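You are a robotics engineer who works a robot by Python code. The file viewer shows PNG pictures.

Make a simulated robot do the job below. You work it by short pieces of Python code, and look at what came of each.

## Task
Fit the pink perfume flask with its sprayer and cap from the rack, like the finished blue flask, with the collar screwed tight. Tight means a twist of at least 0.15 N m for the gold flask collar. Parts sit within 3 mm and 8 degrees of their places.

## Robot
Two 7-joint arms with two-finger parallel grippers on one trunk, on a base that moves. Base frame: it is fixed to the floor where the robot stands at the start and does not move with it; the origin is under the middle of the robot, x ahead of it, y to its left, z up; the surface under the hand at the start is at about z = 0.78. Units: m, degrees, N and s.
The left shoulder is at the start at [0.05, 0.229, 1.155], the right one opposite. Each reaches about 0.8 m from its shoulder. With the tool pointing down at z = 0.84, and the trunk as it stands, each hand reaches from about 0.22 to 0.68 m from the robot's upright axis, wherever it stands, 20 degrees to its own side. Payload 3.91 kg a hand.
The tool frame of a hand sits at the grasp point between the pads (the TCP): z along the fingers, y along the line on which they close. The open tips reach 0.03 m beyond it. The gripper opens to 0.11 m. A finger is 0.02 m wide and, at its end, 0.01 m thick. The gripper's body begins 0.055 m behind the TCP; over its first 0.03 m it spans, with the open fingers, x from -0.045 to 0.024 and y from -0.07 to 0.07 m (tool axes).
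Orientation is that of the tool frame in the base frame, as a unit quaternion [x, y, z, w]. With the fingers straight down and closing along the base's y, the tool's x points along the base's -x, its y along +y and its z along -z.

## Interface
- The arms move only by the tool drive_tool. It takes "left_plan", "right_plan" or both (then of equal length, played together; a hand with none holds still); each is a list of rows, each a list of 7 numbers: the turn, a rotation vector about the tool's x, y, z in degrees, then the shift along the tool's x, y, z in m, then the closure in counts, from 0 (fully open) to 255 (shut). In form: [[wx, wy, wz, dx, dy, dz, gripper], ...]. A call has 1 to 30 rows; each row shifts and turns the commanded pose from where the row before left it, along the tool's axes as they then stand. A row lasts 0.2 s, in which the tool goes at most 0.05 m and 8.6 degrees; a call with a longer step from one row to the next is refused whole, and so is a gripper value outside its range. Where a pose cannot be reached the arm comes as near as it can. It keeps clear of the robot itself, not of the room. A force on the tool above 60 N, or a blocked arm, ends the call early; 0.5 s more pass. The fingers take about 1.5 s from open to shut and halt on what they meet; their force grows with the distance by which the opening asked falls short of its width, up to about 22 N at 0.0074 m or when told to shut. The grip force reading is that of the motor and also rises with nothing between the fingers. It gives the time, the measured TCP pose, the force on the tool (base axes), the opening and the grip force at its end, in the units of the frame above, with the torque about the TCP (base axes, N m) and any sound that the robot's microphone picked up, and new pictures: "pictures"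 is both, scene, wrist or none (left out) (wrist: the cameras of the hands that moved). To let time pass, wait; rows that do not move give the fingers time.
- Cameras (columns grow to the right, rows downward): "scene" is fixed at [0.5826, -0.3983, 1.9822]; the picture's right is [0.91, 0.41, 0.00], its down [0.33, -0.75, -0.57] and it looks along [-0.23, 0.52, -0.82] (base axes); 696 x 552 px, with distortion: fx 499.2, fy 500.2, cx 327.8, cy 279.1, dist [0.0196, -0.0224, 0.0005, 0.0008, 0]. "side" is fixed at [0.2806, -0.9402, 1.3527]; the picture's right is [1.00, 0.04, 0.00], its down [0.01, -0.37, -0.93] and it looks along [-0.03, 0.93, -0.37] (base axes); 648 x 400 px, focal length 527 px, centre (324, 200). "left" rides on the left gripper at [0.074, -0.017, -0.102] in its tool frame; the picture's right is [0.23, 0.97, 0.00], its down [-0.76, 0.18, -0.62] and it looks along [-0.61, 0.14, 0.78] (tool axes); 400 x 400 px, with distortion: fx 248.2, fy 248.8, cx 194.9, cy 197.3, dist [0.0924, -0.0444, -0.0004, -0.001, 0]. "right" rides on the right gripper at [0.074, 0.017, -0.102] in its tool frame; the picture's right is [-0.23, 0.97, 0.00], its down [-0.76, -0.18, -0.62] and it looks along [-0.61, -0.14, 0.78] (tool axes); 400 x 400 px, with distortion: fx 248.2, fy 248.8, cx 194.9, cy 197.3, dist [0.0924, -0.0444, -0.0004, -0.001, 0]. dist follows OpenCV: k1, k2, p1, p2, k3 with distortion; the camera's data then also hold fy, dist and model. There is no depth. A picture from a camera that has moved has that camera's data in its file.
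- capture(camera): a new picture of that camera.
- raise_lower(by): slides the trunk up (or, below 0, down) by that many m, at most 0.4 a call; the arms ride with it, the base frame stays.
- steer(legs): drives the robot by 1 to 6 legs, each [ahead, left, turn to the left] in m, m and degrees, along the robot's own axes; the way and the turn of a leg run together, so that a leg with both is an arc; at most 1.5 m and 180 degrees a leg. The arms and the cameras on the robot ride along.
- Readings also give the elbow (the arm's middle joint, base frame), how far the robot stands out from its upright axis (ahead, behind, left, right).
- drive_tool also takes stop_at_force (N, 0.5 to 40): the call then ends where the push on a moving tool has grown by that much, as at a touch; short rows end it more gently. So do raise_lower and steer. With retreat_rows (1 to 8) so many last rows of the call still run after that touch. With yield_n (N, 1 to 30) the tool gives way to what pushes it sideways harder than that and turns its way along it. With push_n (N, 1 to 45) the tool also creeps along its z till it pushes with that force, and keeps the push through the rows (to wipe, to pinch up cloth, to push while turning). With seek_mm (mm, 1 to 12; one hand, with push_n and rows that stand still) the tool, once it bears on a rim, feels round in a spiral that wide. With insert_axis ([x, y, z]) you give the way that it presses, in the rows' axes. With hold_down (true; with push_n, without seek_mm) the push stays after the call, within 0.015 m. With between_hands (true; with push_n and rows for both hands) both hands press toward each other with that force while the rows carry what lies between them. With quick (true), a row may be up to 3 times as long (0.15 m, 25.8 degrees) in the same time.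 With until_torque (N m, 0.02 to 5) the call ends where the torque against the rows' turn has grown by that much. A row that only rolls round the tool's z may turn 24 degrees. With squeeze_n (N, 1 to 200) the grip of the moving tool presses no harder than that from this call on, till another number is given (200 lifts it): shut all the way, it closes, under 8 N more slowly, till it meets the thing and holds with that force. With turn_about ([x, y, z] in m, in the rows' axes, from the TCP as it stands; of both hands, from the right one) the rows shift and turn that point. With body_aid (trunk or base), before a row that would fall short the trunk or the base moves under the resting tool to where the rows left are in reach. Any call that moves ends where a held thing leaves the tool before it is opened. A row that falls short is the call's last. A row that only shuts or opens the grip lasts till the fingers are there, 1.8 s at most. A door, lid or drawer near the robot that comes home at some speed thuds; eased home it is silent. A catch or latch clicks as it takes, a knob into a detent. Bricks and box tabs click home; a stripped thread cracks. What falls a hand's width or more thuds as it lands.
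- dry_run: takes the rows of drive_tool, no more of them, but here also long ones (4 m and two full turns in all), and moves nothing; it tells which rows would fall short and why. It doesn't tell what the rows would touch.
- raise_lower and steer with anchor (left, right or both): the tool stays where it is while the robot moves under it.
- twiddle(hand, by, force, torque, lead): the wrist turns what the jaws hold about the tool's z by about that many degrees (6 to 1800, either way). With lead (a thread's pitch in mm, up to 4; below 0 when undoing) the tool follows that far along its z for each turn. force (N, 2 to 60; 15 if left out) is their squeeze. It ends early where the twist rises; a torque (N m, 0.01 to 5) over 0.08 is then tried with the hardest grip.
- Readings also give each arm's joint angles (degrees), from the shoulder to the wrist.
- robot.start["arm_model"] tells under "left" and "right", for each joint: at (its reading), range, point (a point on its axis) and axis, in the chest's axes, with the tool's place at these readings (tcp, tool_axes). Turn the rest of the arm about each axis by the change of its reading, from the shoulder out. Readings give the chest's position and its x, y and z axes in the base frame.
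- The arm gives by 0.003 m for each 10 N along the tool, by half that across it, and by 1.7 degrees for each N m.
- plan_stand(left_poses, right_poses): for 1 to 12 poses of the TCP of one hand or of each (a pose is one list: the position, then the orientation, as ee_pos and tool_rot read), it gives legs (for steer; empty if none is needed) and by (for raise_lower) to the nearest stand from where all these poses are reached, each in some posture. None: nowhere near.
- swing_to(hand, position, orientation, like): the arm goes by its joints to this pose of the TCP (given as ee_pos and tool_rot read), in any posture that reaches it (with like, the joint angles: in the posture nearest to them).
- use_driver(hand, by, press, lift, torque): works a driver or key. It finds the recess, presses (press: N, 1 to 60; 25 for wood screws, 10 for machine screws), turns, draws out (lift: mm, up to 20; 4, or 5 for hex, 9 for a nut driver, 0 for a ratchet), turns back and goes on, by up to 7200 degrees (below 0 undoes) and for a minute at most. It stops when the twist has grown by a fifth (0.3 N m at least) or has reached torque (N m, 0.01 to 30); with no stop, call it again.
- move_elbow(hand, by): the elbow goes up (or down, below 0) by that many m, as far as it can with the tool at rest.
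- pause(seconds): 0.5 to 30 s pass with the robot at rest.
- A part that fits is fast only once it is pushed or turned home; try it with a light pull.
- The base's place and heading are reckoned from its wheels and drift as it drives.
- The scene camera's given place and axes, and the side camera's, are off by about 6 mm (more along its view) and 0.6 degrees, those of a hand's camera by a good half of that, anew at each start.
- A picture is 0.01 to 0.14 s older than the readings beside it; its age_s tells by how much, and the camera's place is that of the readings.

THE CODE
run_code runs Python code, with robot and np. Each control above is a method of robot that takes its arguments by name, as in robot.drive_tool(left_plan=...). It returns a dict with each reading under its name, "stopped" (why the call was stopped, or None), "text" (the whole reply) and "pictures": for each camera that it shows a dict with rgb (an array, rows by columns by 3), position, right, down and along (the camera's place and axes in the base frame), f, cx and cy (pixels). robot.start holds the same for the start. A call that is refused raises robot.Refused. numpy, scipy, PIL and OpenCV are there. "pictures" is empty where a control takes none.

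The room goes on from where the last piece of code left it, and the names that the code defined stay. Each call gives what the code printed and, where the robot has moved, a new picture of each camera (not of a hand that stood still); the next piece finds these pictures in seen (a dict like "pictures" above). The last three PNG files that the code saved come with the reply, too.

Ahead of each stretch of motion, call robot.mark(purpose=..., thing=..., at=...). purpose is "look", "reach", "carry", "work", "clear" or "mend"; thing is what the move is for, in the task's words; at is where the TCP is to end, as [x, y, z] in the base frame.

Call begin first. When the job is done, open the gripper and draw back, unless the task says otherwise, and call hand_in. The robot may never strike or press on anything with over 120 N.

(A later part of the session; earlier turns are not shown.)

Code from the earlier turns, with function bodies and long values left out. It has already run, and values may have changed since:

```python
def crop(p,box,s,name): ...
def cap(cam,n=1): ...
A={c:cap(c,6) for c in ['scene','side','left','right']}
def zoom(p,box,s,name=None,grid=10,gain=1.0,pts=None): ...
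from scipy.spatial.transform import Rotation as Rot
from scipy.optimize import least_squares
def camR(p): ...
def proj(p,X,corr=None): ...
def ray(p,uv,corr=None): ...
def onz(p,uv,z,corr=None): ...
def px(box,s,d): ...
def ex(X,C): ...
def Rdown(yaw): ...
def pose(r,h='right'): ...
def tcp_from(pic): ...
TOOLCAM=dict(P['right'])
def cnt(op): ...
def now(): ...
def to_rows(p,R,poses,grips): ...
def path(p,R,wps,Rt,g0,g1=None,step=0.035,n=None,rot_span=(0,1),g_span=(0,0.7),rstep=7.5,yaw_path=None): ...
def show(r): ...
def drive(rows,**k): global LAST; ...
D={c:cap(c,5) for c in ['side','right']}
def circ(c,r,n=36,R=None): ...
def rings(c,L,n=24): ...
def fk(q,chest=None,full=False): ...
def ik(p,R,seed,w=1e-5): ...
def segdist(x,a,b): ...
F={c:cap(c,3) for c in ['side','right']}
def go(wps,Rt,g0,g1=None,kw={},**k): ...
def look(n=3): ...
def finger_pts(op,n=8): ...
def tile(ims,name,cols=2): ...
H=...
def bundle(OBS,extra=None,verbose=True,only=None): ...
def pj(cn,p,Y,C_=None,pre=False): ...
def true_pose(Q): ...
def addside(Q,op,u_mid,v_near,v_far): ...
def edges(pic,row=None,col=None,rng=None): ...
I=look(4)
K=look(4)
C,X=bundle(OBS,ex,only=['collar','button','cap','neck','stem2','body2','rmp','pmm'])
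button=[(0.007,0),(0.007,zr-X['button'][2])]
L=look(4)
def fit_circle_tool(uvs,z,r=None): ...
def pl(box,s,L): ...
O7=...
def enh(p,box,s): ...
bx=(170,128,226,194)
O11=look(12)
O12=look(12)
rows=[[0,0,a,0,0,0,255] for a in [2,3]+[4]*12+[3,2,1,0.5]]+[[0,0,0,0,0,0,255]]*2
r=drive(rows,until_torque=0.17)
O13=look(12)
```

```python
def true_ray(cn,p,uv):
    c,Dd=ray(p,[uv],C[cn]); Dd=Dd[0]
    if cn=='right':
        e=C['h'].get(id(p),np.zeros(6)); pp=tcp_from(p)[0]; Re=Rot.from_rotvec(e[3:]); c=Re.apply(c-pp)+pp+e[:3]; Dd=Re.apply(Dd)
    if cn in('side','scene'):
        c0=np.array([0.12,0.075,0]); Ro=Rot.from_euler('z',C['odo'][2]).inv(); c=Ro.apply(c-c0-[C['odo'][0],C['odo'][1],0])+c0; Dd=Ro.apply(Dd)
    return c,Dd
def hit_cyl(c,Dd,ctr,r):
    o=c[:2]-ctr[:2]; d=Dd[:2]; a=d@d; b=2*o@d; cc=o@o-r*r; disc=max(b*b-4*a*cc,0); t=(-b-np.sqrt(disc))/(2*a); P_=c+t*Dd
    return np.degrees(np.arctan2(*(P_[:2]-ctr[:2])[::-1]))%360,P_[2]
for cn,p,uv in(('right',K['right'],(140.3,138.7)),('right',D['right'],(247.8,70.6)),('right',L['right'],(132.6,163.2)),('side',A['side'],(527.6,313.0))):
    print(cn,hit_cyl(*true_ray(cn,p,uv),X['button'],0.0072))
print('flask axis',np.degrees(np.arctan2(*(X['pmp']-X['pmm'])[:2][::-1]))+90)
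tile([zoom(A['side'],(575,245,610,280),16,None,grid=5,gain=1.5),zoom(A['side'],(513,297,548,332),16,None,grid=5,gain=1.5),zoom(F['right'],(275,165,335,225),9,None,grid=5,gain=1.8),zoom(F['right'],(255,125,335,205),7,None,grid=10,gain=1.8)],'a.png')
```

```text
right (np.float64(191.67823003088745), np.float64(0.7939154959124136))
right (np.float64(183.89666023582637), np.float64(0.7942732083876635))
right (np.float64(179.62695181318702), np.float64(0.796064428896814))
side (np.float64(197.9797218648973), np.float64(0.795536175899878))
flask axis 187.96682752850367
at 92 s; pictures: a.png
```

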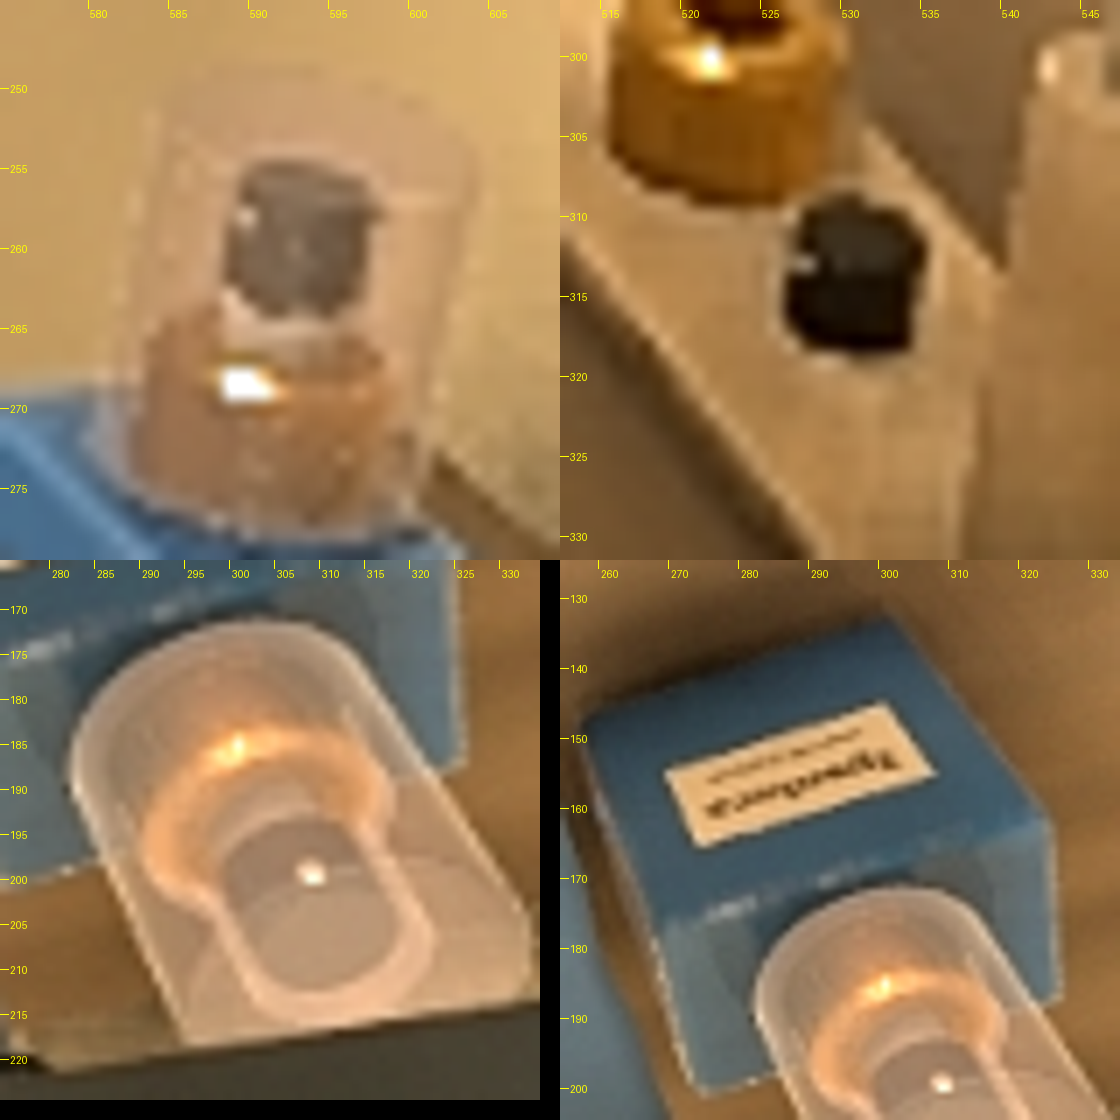

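```python
pe=np.array([0.5250,-0.0808,0.8904]); Re=Rdown(-89.75)
robot.mark(purpose='clear',thing='gold collar',at=[0.525,-0.081,0.935])
rows=[[0,0,0,0,0,0,cnt(0.034)],[0,0,-4,0,0,-0.007,cnt(0.034)],[0,0,-8,0,0,-0.017,cnt(0.034)],[0,0,-8,0,0,-0.018,cnt(0.034)]]
r=drive(rows)
pe=pe+[0,0,0.042]; Re=Rdown(-69.75)
tgt=np.array([0.6365,-0.0905,0.842])
robot.mark(purpose='reach',thing='black spray button',at=[0.6365,-0.0905,0.819])
rows=path(pe,Re,[[0.548,-0.082,0.945],[0.60,-0.087,0.935],[0.633,-0.090,0.895],tgt],Rdown(8),cnt(0.034),cnt(0.024),step=0.03,rstep=8.5,rot_span=(0,0.85))
t=robot.dry_run(right_plan=rows)['text']; print(t,len(rows))
if 'every row' in t:
    r=drive(rows)
    U=look(5)
    Mb=rings(X['button'],button)
    zoom(U['right'],(150,105,250,185),10,'a.png',grid=10,gain=1.6,pts=pj('right',U['right'],Mb))
    zoom(U['side'],(455,250,560,330),11,'b.png',grid=5,gain=1.5,pts=pj('side',U['side'],U['p']+U['R'].apply(finger_pts(0.024))))
```

```text
t 93.8 stop None pos [ 0.5257 -0.0816  0.9318] yaw -70.0 tilt(0.19,-0.13) F [0.3, 0.2, -0.7] T [0.02, -0.01, 0.02] open 0.0346 gf 0.0
  joints [72.1, 43.7, -76.1, 115.1, -101.3, 96.6, -40.6] chest [0.1241, 0.0743, 1.1603]
  > right joints allow a turn about the tool's z of: [210.0, -130.0]
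every row is in reach 14
t 97.0 stop None pos [ 0.6376 -0.0911  0.8422] yaw 7.5 tilt(-0.11,-0.12) F [-1.0, -0.4, 0.5] T [-0.03, -0.01, 0.02] open 0.0246 gf 0.0
  joints [70.5, 33.1, -84.0, 82.4, -105.6, 83.4, -138.0] chest [0.1241, 0.0743, 1.1603]
  > right joints allow a turn about the tool's z of: [340.0, -30.0]
settled [ 0.6358 -0.0912  0.8415] yaw 7.61 tilt -0.07 -0.10
at 97 s; pictures: scene, right, side, a.png, b.png
```

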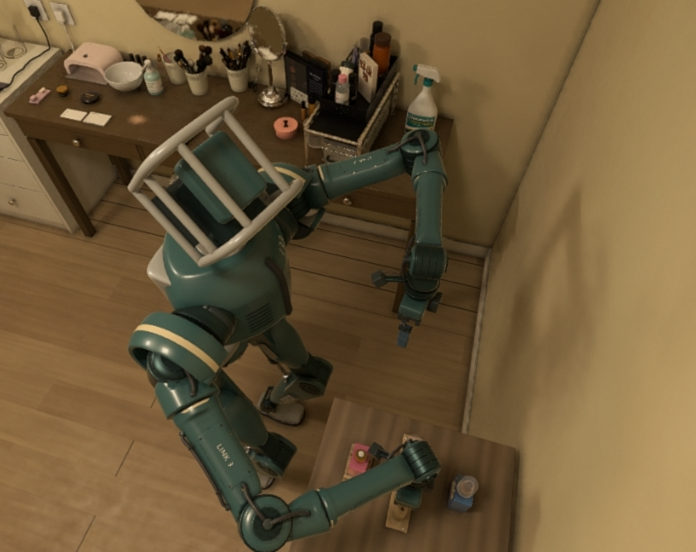

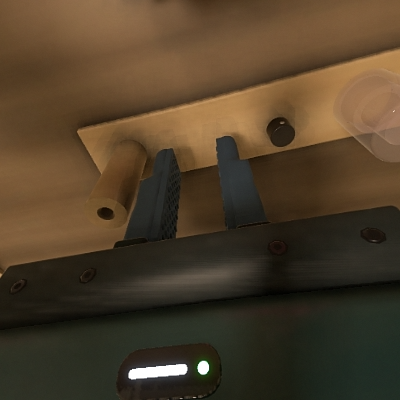

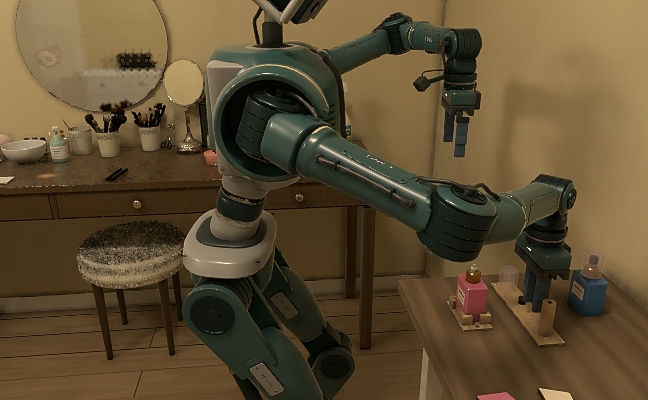

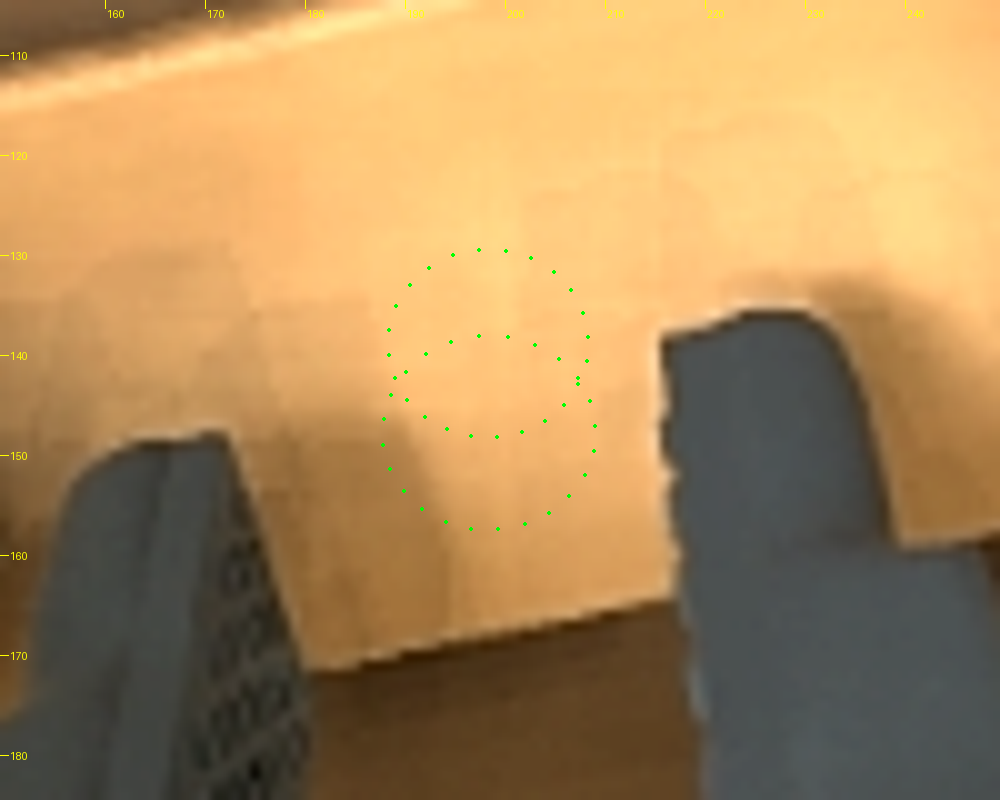

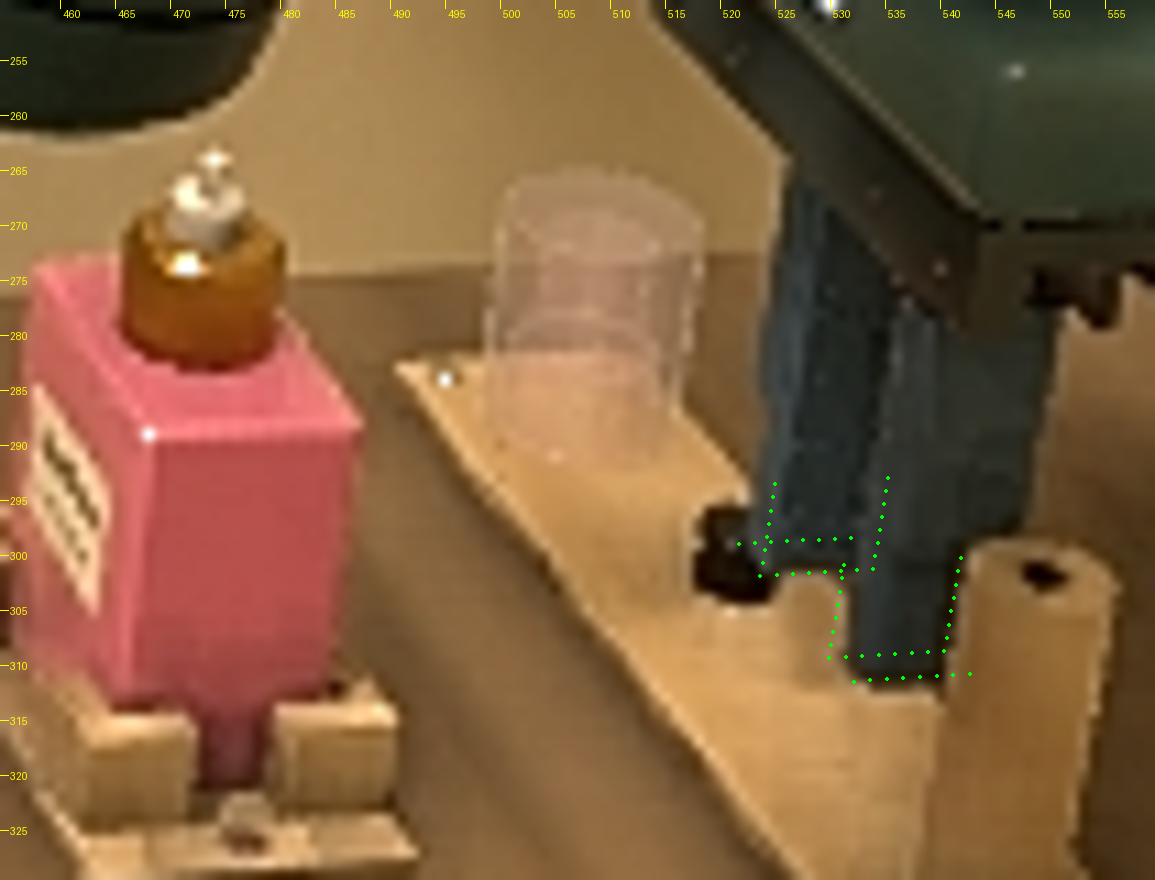

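```python
U2=look(6)
zoom(U2['right'],(255,105,310,160),16,'a.png',grid=5,gain=1.8)
zoom(U2['right'],(60,50,400,240),3,'b.png',grid=20,gain=1.5)
print(np.abs(U2['right']['rgb'].astype(int)-U['right']['rgb']).max())
```

```text
settled [ 0.6358 -0.0912  0.8415] yaw 7.61 tilt -0.07 -0.10
7
at 97 s; pictures: a.png, b.png
```

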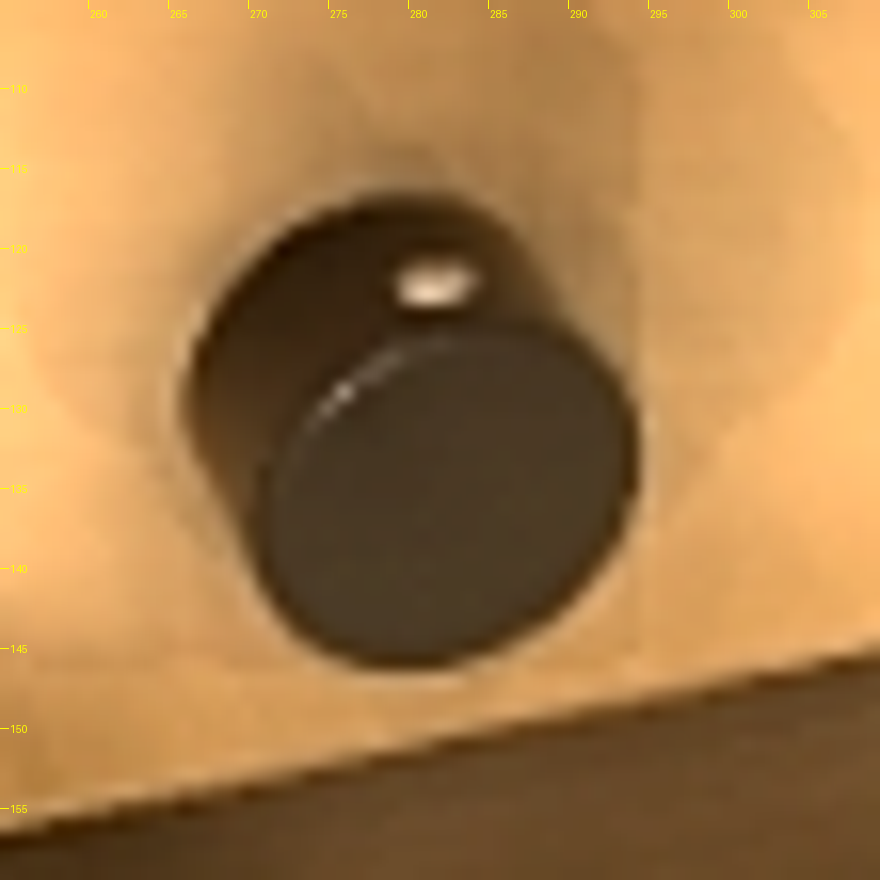

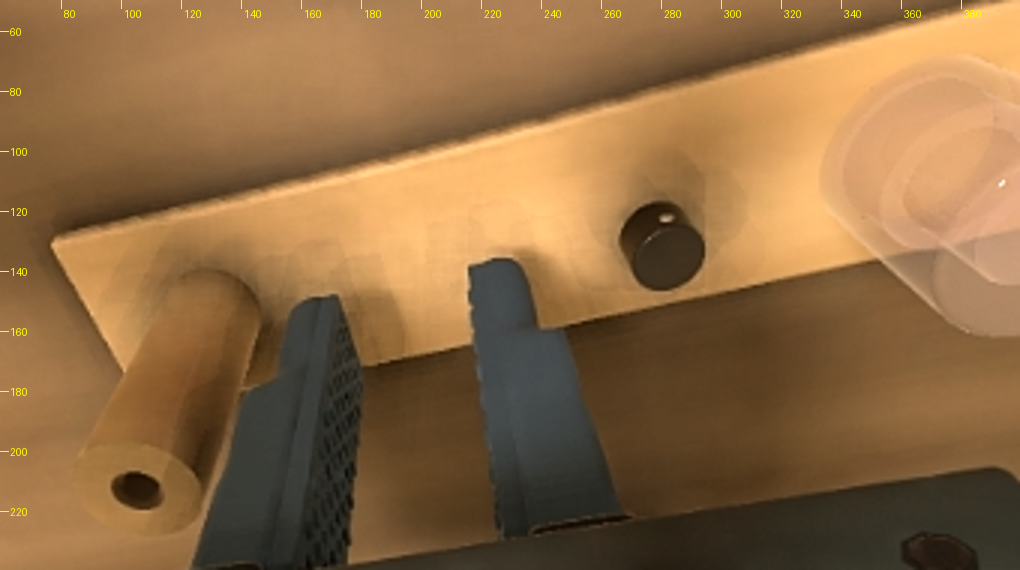

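```python
pU=np.array([0.6367,-0.0910,0.8419]); RU=U2['R']
zt=pU[2]-0.798
top=fit_circle_tool(pl((255,105),16,[(640,450),(410,674),(262,590),(590,345),(600,565),(505,325),(270,460),(345,392)]),zt); print('top',top)
bot=fit_circle_tool(pl((255,105),16,[(400,192),(182,405),(250,260),(490,215),(200,330)]),zt+0.013,0.007); print('bottom',bot)
b2t=np.array([top[0][0],top[0][1],zt]); b2=pU+RU.apply(b2t); print('button',b2.round(4))
c,Dd=ray(TOOLCAM,pl((255,105),16,[(436,286)]),C['right']); c=pU+RU.apply(c); Dd=RU.apply(Dd[0]); print('nozzle',hit_cyl(c,Dd,b2,0.0072))
# cap: fit its silhouette in the earlier close picture
def true_onz(pic,uvs,z):
    out=[]
    for uv in uvs:
        c,Dd=true_ray('right',pic,uv); out.append(c+Dd*(z-c[2])/Dd[2])
    return np.array(out)
def cfit(Pn):
    s=least_squares(lambda x:np.linalg.norm(Pn[:,:2]-x[:2],axis=1)-x[2],np.r_[Pn[:,:2].mean(0),0.01]); return s.x.round(4),np.abs(s.fun).max().round(5)
tp=pl((265,70),9,[(857,520),(835,420),(820,650),(700,790),(560,868),(430,892),(310,872),(230,805),(650,323),(490,365),(300,480)])
for z in(0.827,0.8285,0.830): print(z,cfit(true_onz(K['right'],tp,z)))
print('cap foot',cfit(true_onz(K['right'],pl((265,70),9,[(370,88),(250,112),(130,200),(55,320),(38,420),(450,112)]),0.785)))
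print('cap bore',cfit(true_onz(K['right'],pl((265,70),9,[(340,160),(200,212),(100,340),(105,450),(440,185)]),0.787)))
Mc2=rings([0.6222,0.0115,0.8285],[(0.0168,0),(0.0168,-0.0435)],48)
uv=proj(TOOLCAM,RU.inv().apply(np.vstack([Mc2,rings(b2,button)])-pU),C['right'])
zoom(U2['right'],(255,55,400,175),7,'a.png',grid=10,gain=1.6,pts=uv)
zoom(U2['side'],(492,260,542,315),16,'b.png',grid=5,gain=1.5,pts=pj('side',U2['side'],np.vstack([Mc2,rings(b2,button)])))
```

```text
top (array([-0.0053,  0.0541,  0.0073]), np.float64(0.00047))
bottom (array([0.0041, 0.051 ]), np.float64(0.00321))
button [ 0.6347 -0.0368  0.7979]
nozzle (np.float64(182.16662944356645), np.float64(0.7938339148557068))
0.827 (array([0.6241, 0.0132, 0.0176]), np.float64(0.00052))
0.8285 (array([0.6233, 0.0124, 0.0174]), np.float64(0.00052))
0.83 (array([0.6225, 0.0117, 0.0172]), np.float64(0.00051))
cap foot (array([0.6225, 0.0122, 0.0173]), np.float64(0.00015))
cap bore (array([0.6221, 0.0117, 0.0134]), np.float64(0.0003))
at 97 s; pictures: a.png, b.png
```

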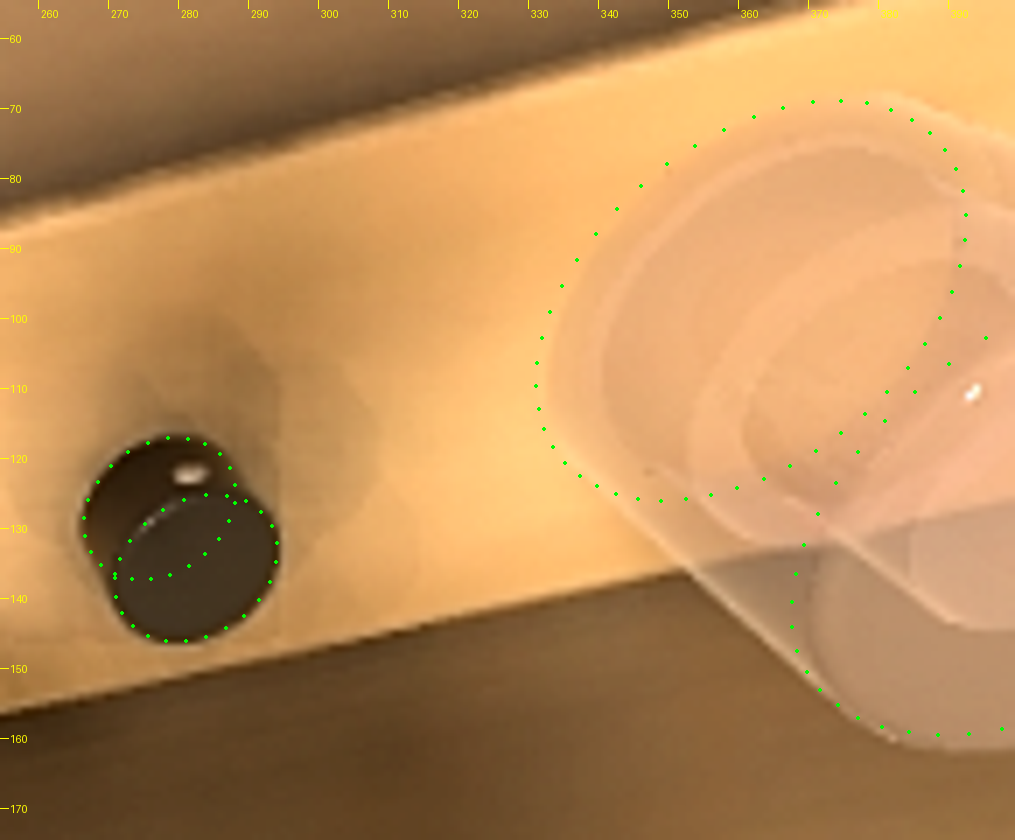

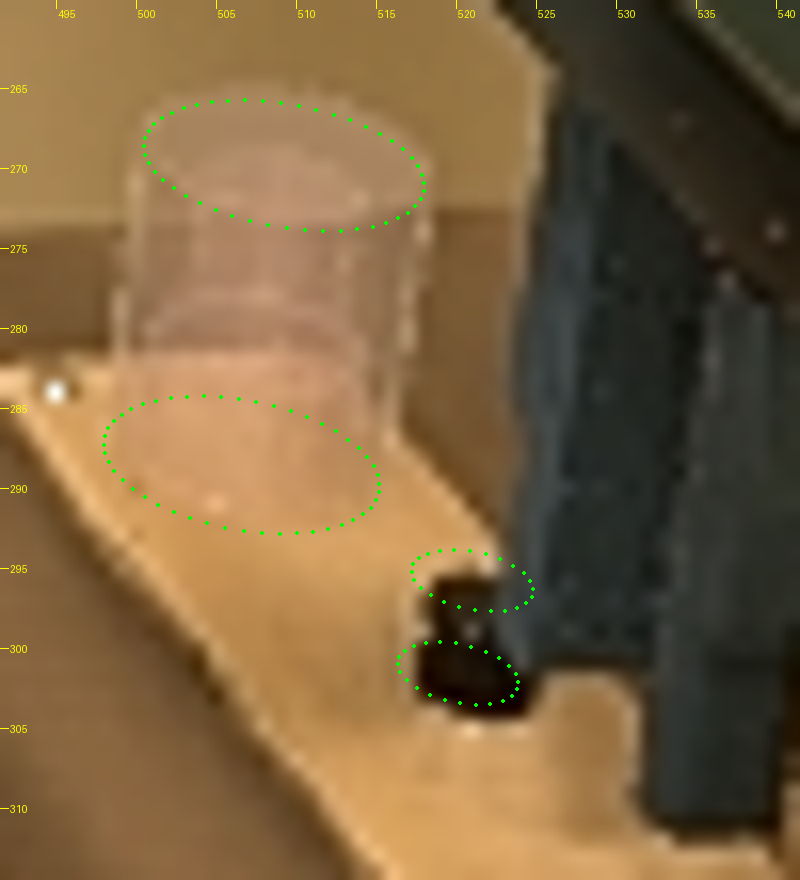

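```python
tgt=np.array([0.6347,-0.0385,0.838])
robot.mark(purpose='reach',thing='black spray button',at=[0.6347,-0.038,0.819])
rows=path(pU,RU,[[0.6355,-0.06,0.843],tgt],Rdown(2),cnt(0.024),cnt(0.021),step=0.014)
t=robot.dry_run(right_plan=rows)['text']; print(t,len(rows))
if 'every row' in t:
    r=drive(rows)
    V=look(5)
    zoom(V['right'],(150,105,290,195),8,'a.png',grid=10,gain=1.6)
    zoom(V['side'],(492,260,542,315),16,'b.png',grid=5,gain=1.5,pts=pj('side',V['side'],V['p']+V['R'].apply(finger_pts(0.021))))
```

```text
every row is in reach 5
t 98.4 stop None pos [ 0.6357 -0.0368  0.838 ] yaw 1.9 tilt(0.12,-0.11) F [-0.1, -0.4, -0.1] T [-0.01, 0.01, 0.02] open 0.0219 gf 0.2
  joints [70.3, 25.6, -84.4, 79.9, -107.1, 84.0, -127.5] chest [0.1241, 0.0743, 1.1603]
  > right joints allow a turn about the tool's z of: [330.0, -40.0]
settled [ 0.6349 -0.0369  0.8371] yaw 2.04 tilt 0.03 -0.10
at 98 s; pictures: scene, right, side, a.png, b.png
```

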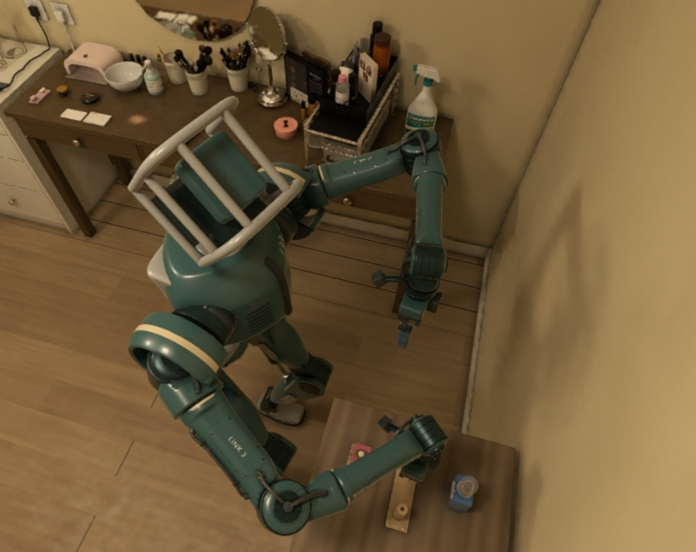

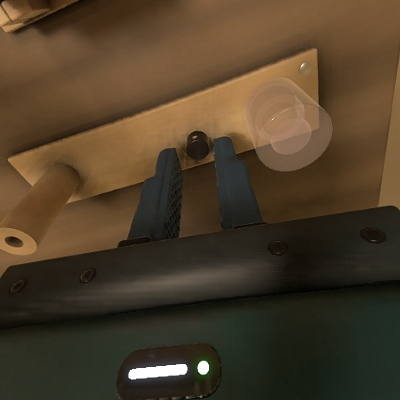

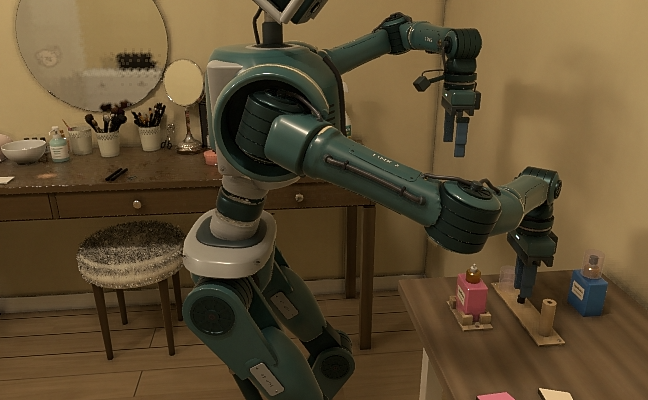

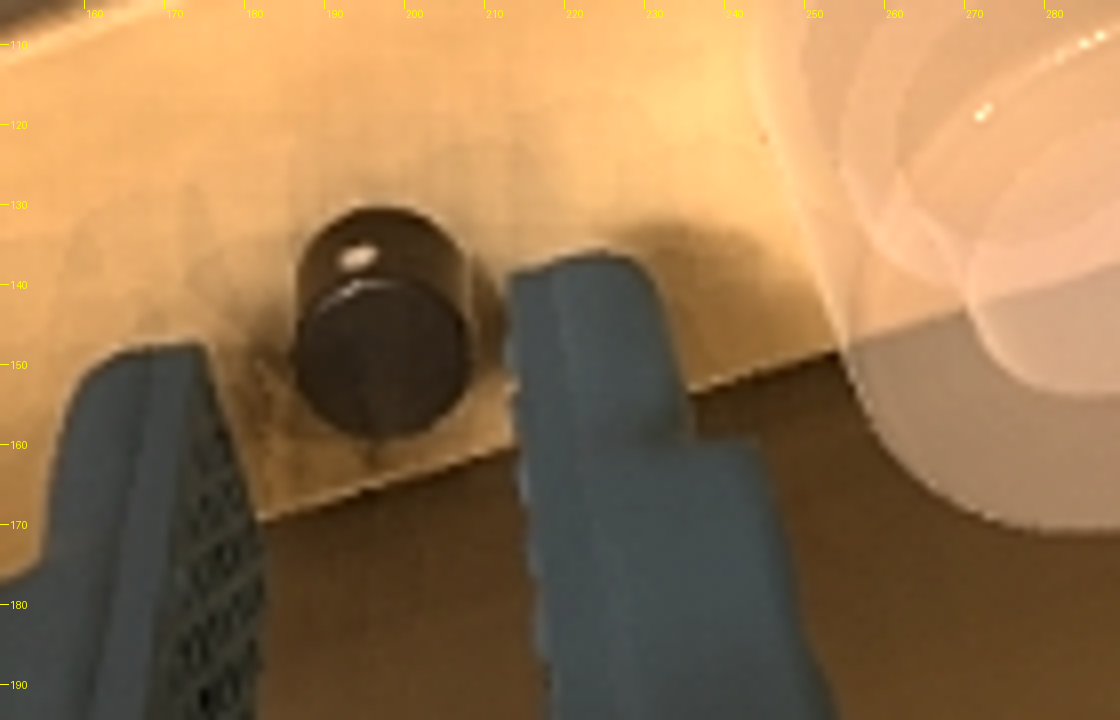

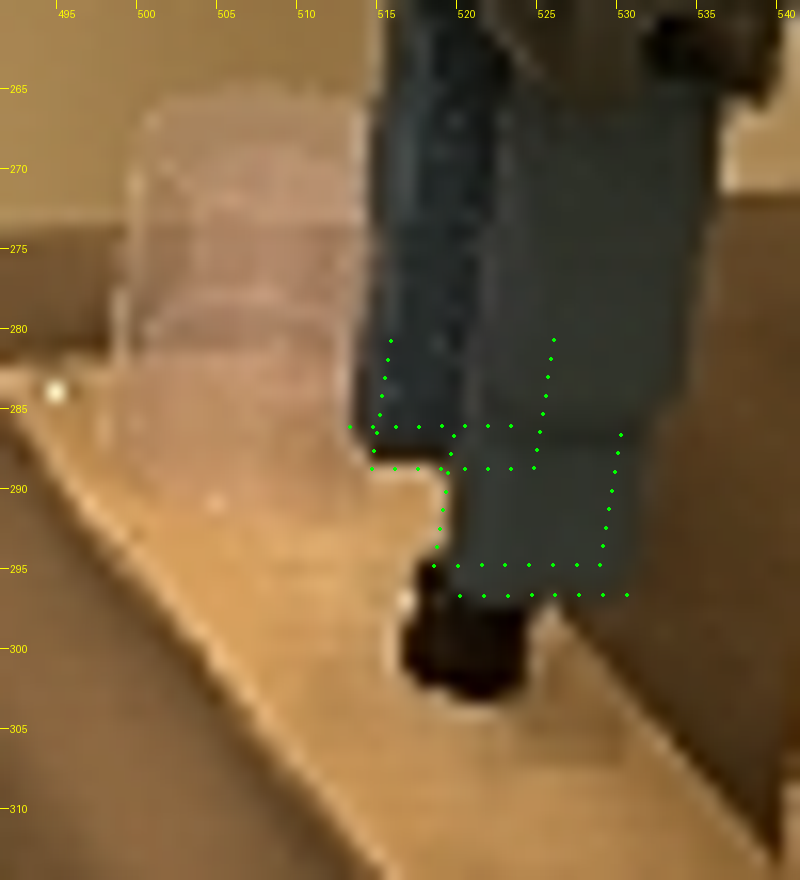

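```python
bxx=(150,105)
ft=fit_circle_tool(pl(bxx,8,[(293,360),(473,355),(382,438),(385,278),(320,412),(447,412)]),0.0397); print(ft)
c,Dd=ray(TOOLCAM,pl(bxx,8,[(358,257)]),C['right']); pV=np.array([0.6353,-0.0370,0.8377]); RV=V['R']
bV=pV+RV.apply([ft[0][0],ft[0][1],0.0397]); print(bV,'nozzle',hit_cyl(pV+RV.apply(c),RV.apply(Dd[0]),bV,0.0072))
dx,dy=float(ft[0][0]),float(ft[0][1])
if abs(dx)<0.003 and abs(dy)<0.003:
    g=cnt(0.021)
    r=drive([[0,0,0,dx*0.7,dy*0.7,0.005,g],[0,0,0,dx*0.3,dy*0.3,0.009,g],[0,0,0,0,0,0.005,g]])
    V2=look(3)
    zoom(V2['right'],(150,115,290,205),8,'a.png',grid=10,gain=1.8)
    zoom(V2['side'],(492,270,542,320),16,'b.png',grid=5,gain=1.6,pts=pj('side',V2['side'],V2['p']+V2['R'].apply(finger_pts(0.021))))
```

```text
(array([0.0003, 0.0003, 0.0071]), np.float64(0.00014))
[ 0.63501106 -0.0367826   0.79799938] nozzle (np.float64(185.5946374081882), np.float64(0.7940704082278663))
t 99.4 stop None pos [ 0.6359 -0.0391  0.8198] yaw 1.9 tilt(0.12,-0.11) F [0.3, 0.0, 1.1] T [0.03, -0.01, -0.01] open 0.0219 gf 0.0
  joints [68.8, 25.1, -85.2, 78.3, -108.1, 82.0, -128.3] chest [0.1241, 0.0742, 1.1603]
  > right joints allow a turn about the tool's z of: [330.0, -40.0]
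settled [ 0.6343 -0.0386  0.8184] yaw 2.09 tilt 0.11 -0.18
at 99 s; pictures: scene, right, side, a.png, b.png
```

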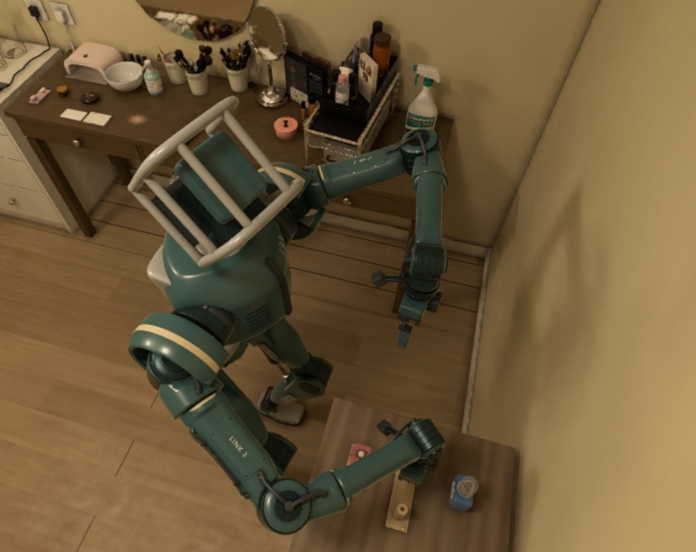

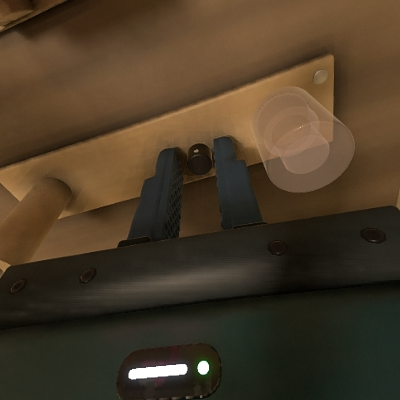

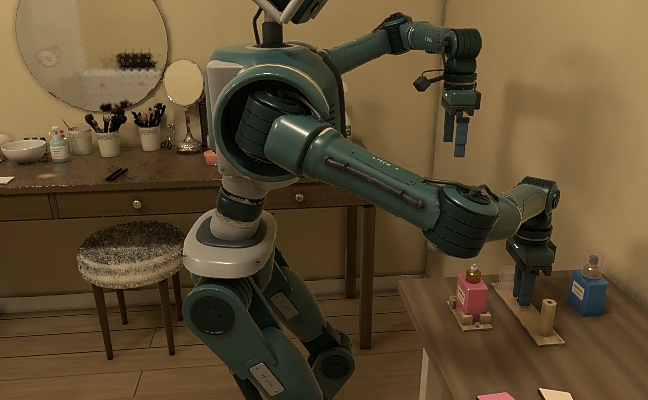

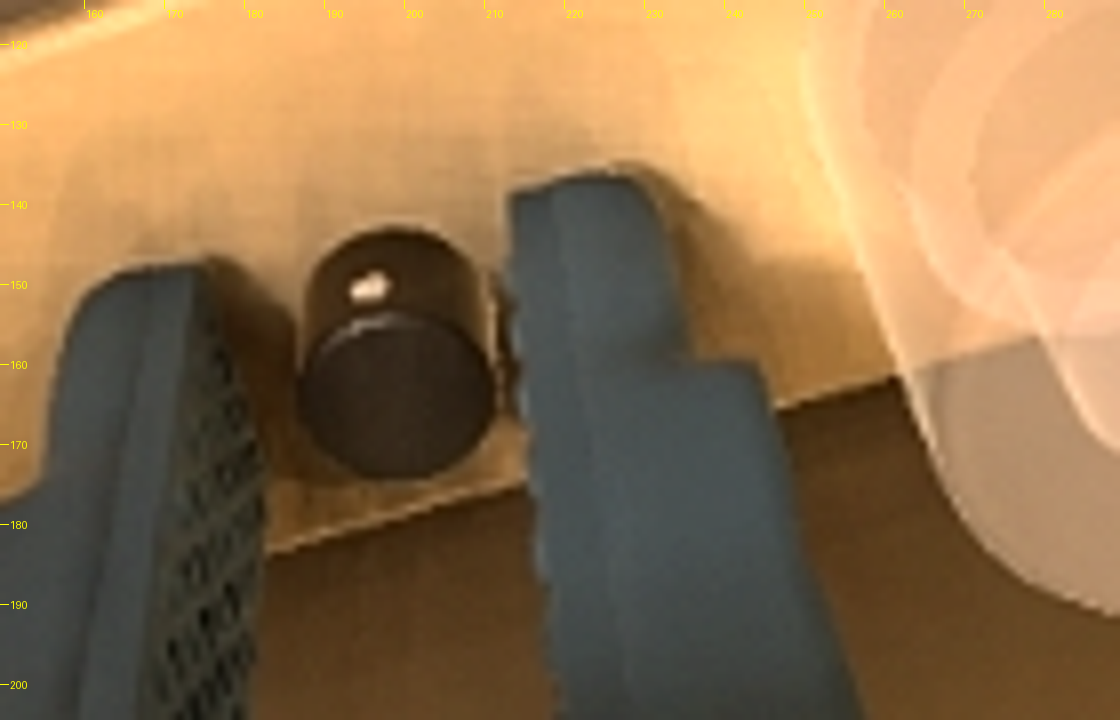

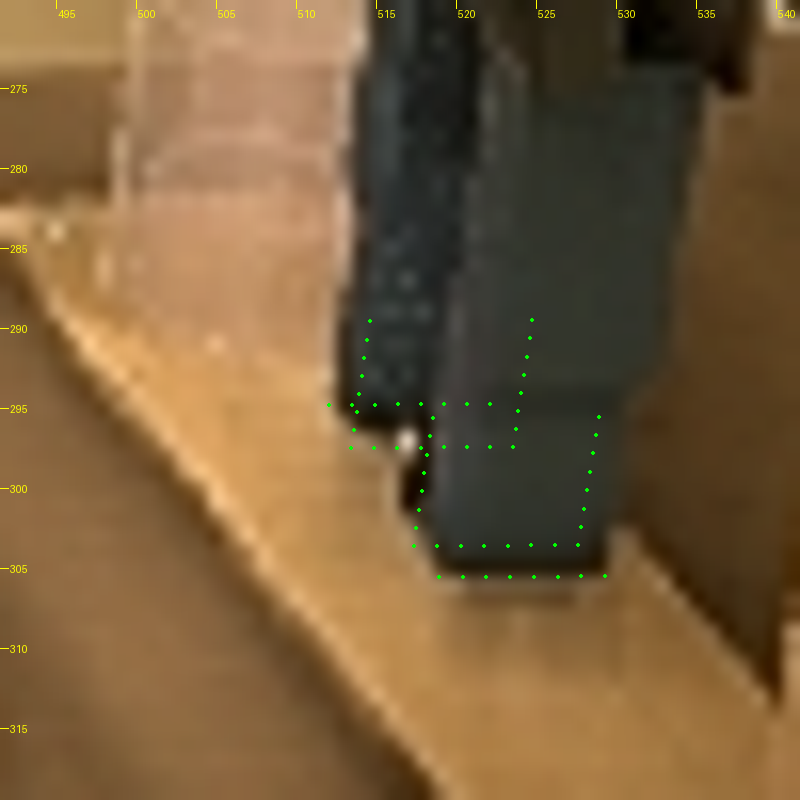

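```python
r=drive([[0,0,0,0,0.001,0,cnt(0.019)],[0,0,0,0,0,0,255]],squeeze_n=200)
if 0.010<r['right_opening']<0.016:
    V3=look(2)
    pe=np.array([0.6350,-0.0375,0.8190]); Re=Rdown(2)
    tgt=np.array([0.5245,-0.0806,0.931])
    robot.mark(purpose='carry',thing='black spray button onto the pump stem',at=[0.5245,-0.0806,0.917])
    rows=path(pe,Re,[pe+[0,-0.001,0.035],[0.618,-0.046,0.91],[0.572,-0.063,0.944],[0.535,-0.077,0.941],tgt],Rdown(4),255,step=0.028)
    t=robot.dry_run(right_plan=rows)['text']; print(t,len(rows))
    if 'every row' in t:
        r=drive(rows)
        W1=look(8)
        zoom(W1['right'],(160,105,240,185),13,'a.png',grid=10,gain=1.6)
        zoom(W1['side'],(455,245,495,290),20,'b.png',grid=5,gain=1.6)
```

```text
t 100.0 stop None pos [ 0.6356 -0.038   0.8192] yaw 1.9 tilt(0.12,-0.11) F [-0.7, 0.5, -0.5] T [0.01, 0.02, 0.0] open 0.0141 gf 21.9
  joints [68.8, 25.0, -85.2, 78.4, -108.2, 82.0, -128.1] chest [0.1241, 0.0743, 1.1603]
  > right joints allow a turn about the tool's z of: [330.0, -40.0]
settled [ 0.634  -0.0377  0.8195] yaw 2.08 tilt 0.15 -0.17
every row is in reach 11
t 102.6 stop None pos [ 0.5224 -0.0792  0.9308] yaw 3.6 tilt(0.35,-0.10) F [-0.8, -0.1, -0.2] T [0.01, 0.01, 0.0] open 0.0141 gf 21.7
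  joints [75.0, 44.4, -79.8, 116.0, -100.2, 94.2, -113.2] chest [0.1241, 0.0742, 1.1603]
  > right joints allow a turn about the tool's z of: [290.0, -60.0]
settled [ 0.5226 -0.0806  0.93  ] yaw 3.60 tilt 0.33 -0.00
at 103 s; pictures: scene, right, side, a.png, b.png
```

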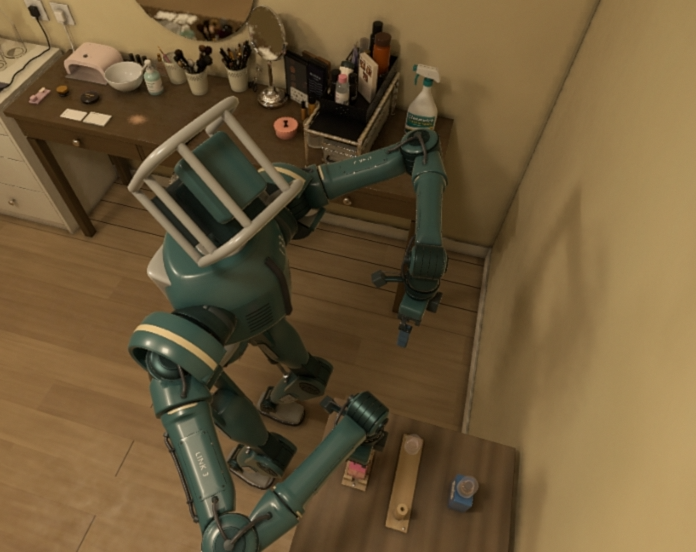

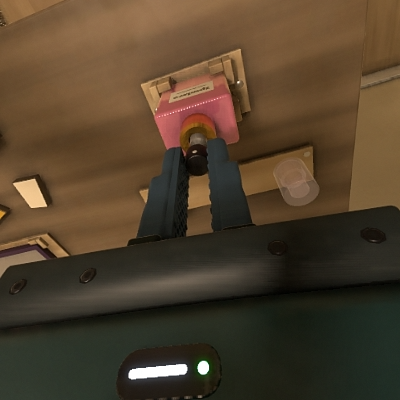

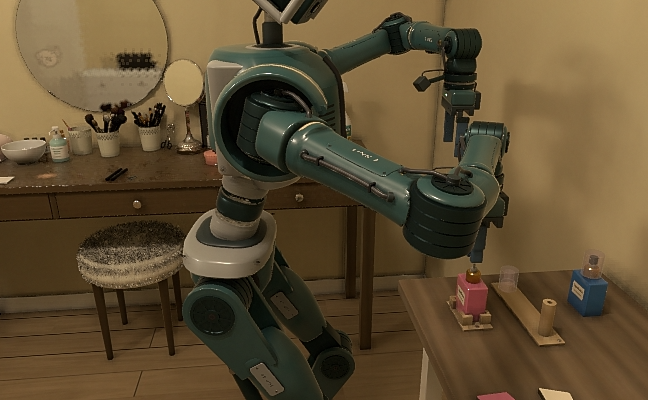

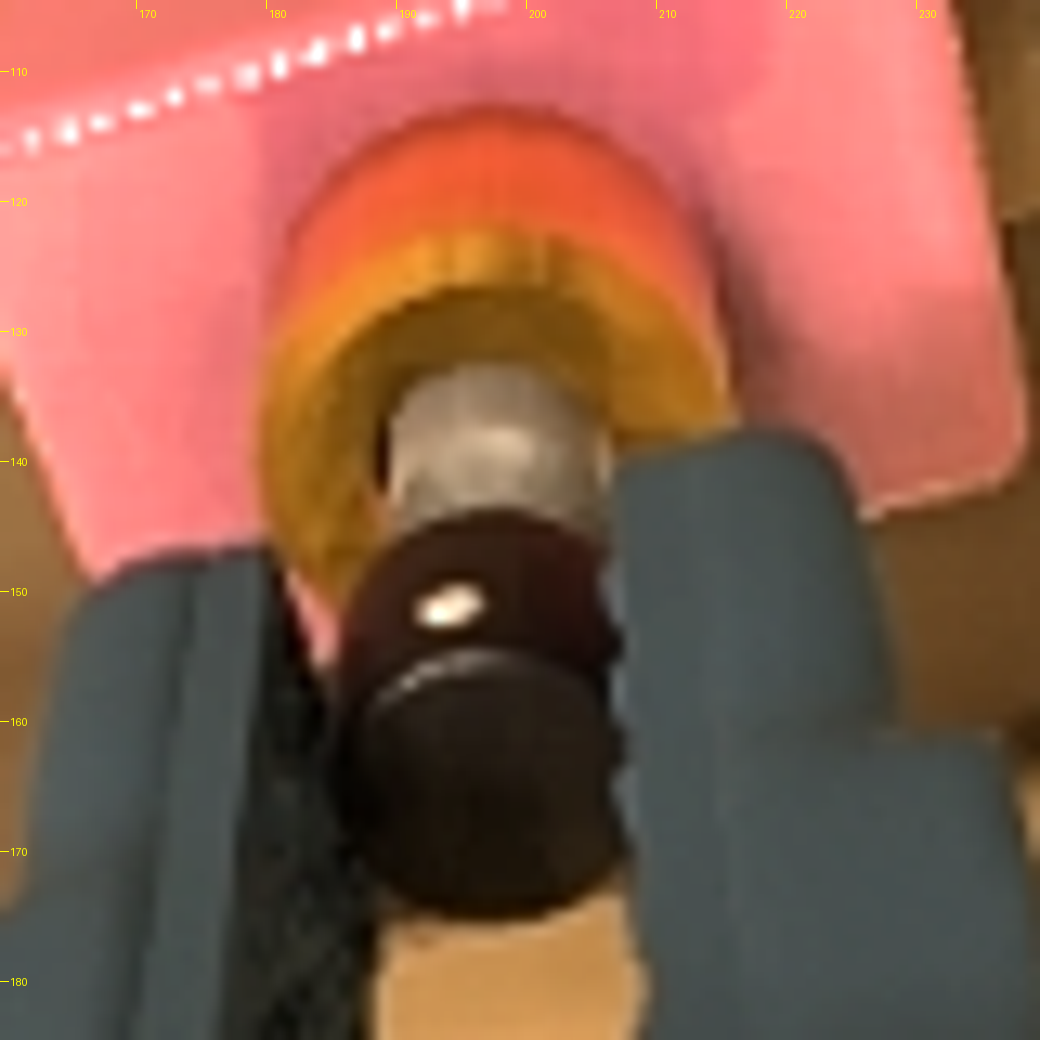

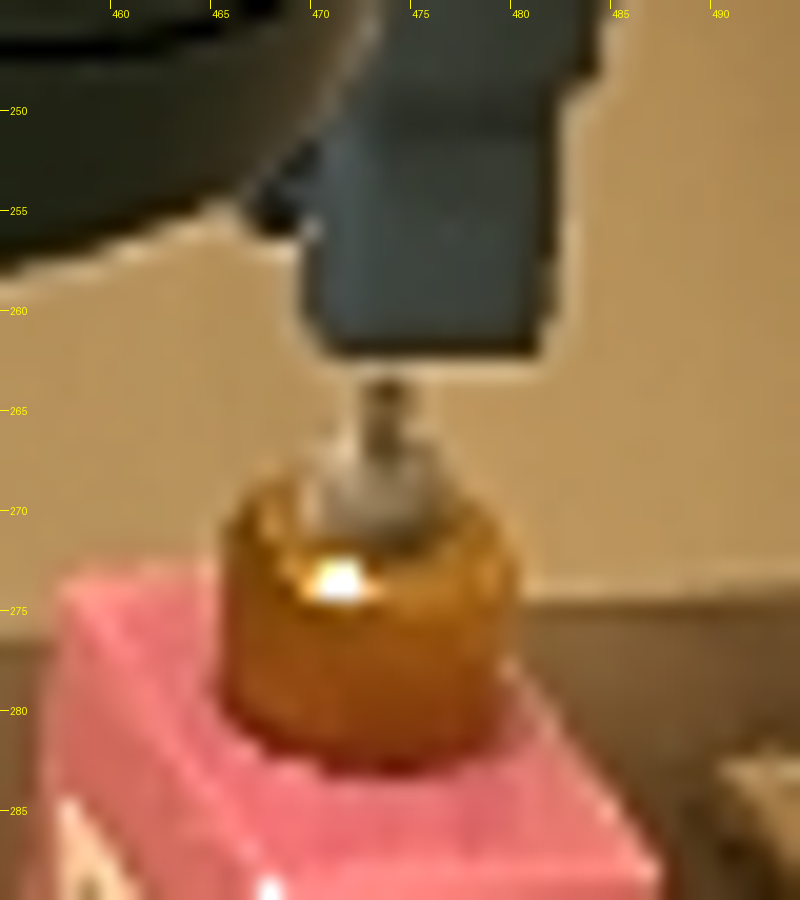

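```python
bxx=(160,105)
print('button top',fit_circle_tool(pl(bxx,13,[(485,650),(490,922),(400,682),(385,885),(595,885),(575,678)]),0.021))
print('button foot',fit_circle_tool(pl(bxx,13,[(490,508),(385,555),(590,550),(430,522),(550,520)]),0.034,0.0071))
for z0 in(0.0535,0.0544,0.0553):
    print(z0,'collar top',fit_circle_tool(pl(bxx,13,[(490,287),(370,338),(600,322),(300,440),(680,420)]),z0),
     'foot',fit_circle_tool(pl(bxx,13,[(495,105),(350,168),(640,165),(292,245),(420,118),(570,120)]),z0+0.0197,0.0127),
     'hole',fit_circle_tool(pl(bxx,13,[(490,361),(375,470),(410,395),(580,398)]),z0,0.0065),
     'body',fit_circle_tool(pl(bxx,13,[(390,480),(610,470),(495,362),(420,398),(578,398)]),z0,0.006))
def sil(pic,rows_,u0,u1,dark=True):
    g=pic['rgb'].astype(float).mean(2); out=[]
    for v in rows_:
        s=g[v,u0:u1]; mid=s[len(s)//2-2:len(s)//2+2].mean(); e=[]
        for seq,sg,base in((s,1,u0),(s[::-1],-1,u1-1)):
            th=(seq[:2].mean()+mid)/2; i=np.argmax((seq<th) if dark else (seq>th)); e.append(base+sg*(i-1+(seq[i-1]-th)/(seq[i-1]-seq[i])))
        out.append(e)
    return np.mean(out,0)
for nm,Q,op,rows_,(u0,u1) in(('I',I,0.0113,[259,260,261],(465,488)),('W1',W1,0.0141,[258,259,260],(465,488)),('H',H,0.0113,[221,222],(468,491))):
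    e=sil(Q['side'],rows_,u0,u1); 
    uv=pj('side',Q['side'],Q['p']+Q['R'].apply([[0,-(op/2+0.0045),0.024]]))[0]
    print(nm,e.round(2),e.mean().round(2),'model',uv.round(2),'x of hand',(Q['p'][0]+(e.mean()-uv[0])*0.00182).round(4))
print(W1['side']['rgb'].astype(float).mean(2)[263:268,470:479].round(0))
print('neck axis in side',pj('side',W1['side'],[X['neck']+[0,0,z] for z in(0.019,0.015,0.011,0.005,-0.005)]).round(2))
print('collar sil',sil(W1['side'],[272,273],461,486))
```

```text
button top (array([-0.0001, -0.    ,  0.007 ]), np.float64(0.00019))
button foot (array([0.    , 0.0001]), np.float64(0.00018))
0.0535 collar top (array([-0.0009,  0.0001,  0.0103]), np.float64(0.00022)) foot (array([-0.0013,  0.0002]), np.float64(0.00024)) hole (array([-0.0009,  0.0002]), np.float64(0.00015)) body (array([-0.0006,  0.0005]), np.float64(0.00019))
0.0544 collar top (array([-0.0013, -0.    ,  0.0104]), np.float64(0.00022)) foot (array([-0.0016,  0.0001]), np.float64(0.00023)) hole (array([-0.0013,  0.0001]), np.float64(0.00013)) body (array([-0.001 ,  0.0004]), np.float64(0.00016))
0.0553 collar top (array([-0.0018, -0.0001,  0.0104]), np.float64(0.00022)) foot (array([-0.0019,  0.0001]), np.float64(0.00024)) hole (array([-0.0017, -0.    ]), np.float64(0.00012)) body (array([-0.0014,  0.0003]), np.float64(0.00015))
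I [470.7  482.54] 476.62 model [476.52 259.41] x of hand 0.5249
W1 [469.51 482.34] 475.92 model [476.   259.32] x of hand 0.5225
H [473.83 486.45] 480.14 model [480.84 219.79] x of hand 0.5236
[[ 93.  98.  93.  99.  87. 101. 111. 107. 107.]
 [ 88.  92.  96.  59.  34.  69.  98.  92.  92.]
 [ 87.  90.  96.  64.  51.  71.  96.  91.  91.]
 [ 87.  84. 106.  56.  45.  88.  99.  92.  91.]
 [ 94. 105. 119.  52.  41.  62.  71.  96.  92.]]
neck axis in side [[473.9  264.12]
 [473.68 266.06]
 [473.46 268.  ]
 [473.13 270.9 ]
 [472.59 275.69]]
collar sil [465.5755646 484.0140625]
at 103 s; pictures: none, as the robot has not moved
```

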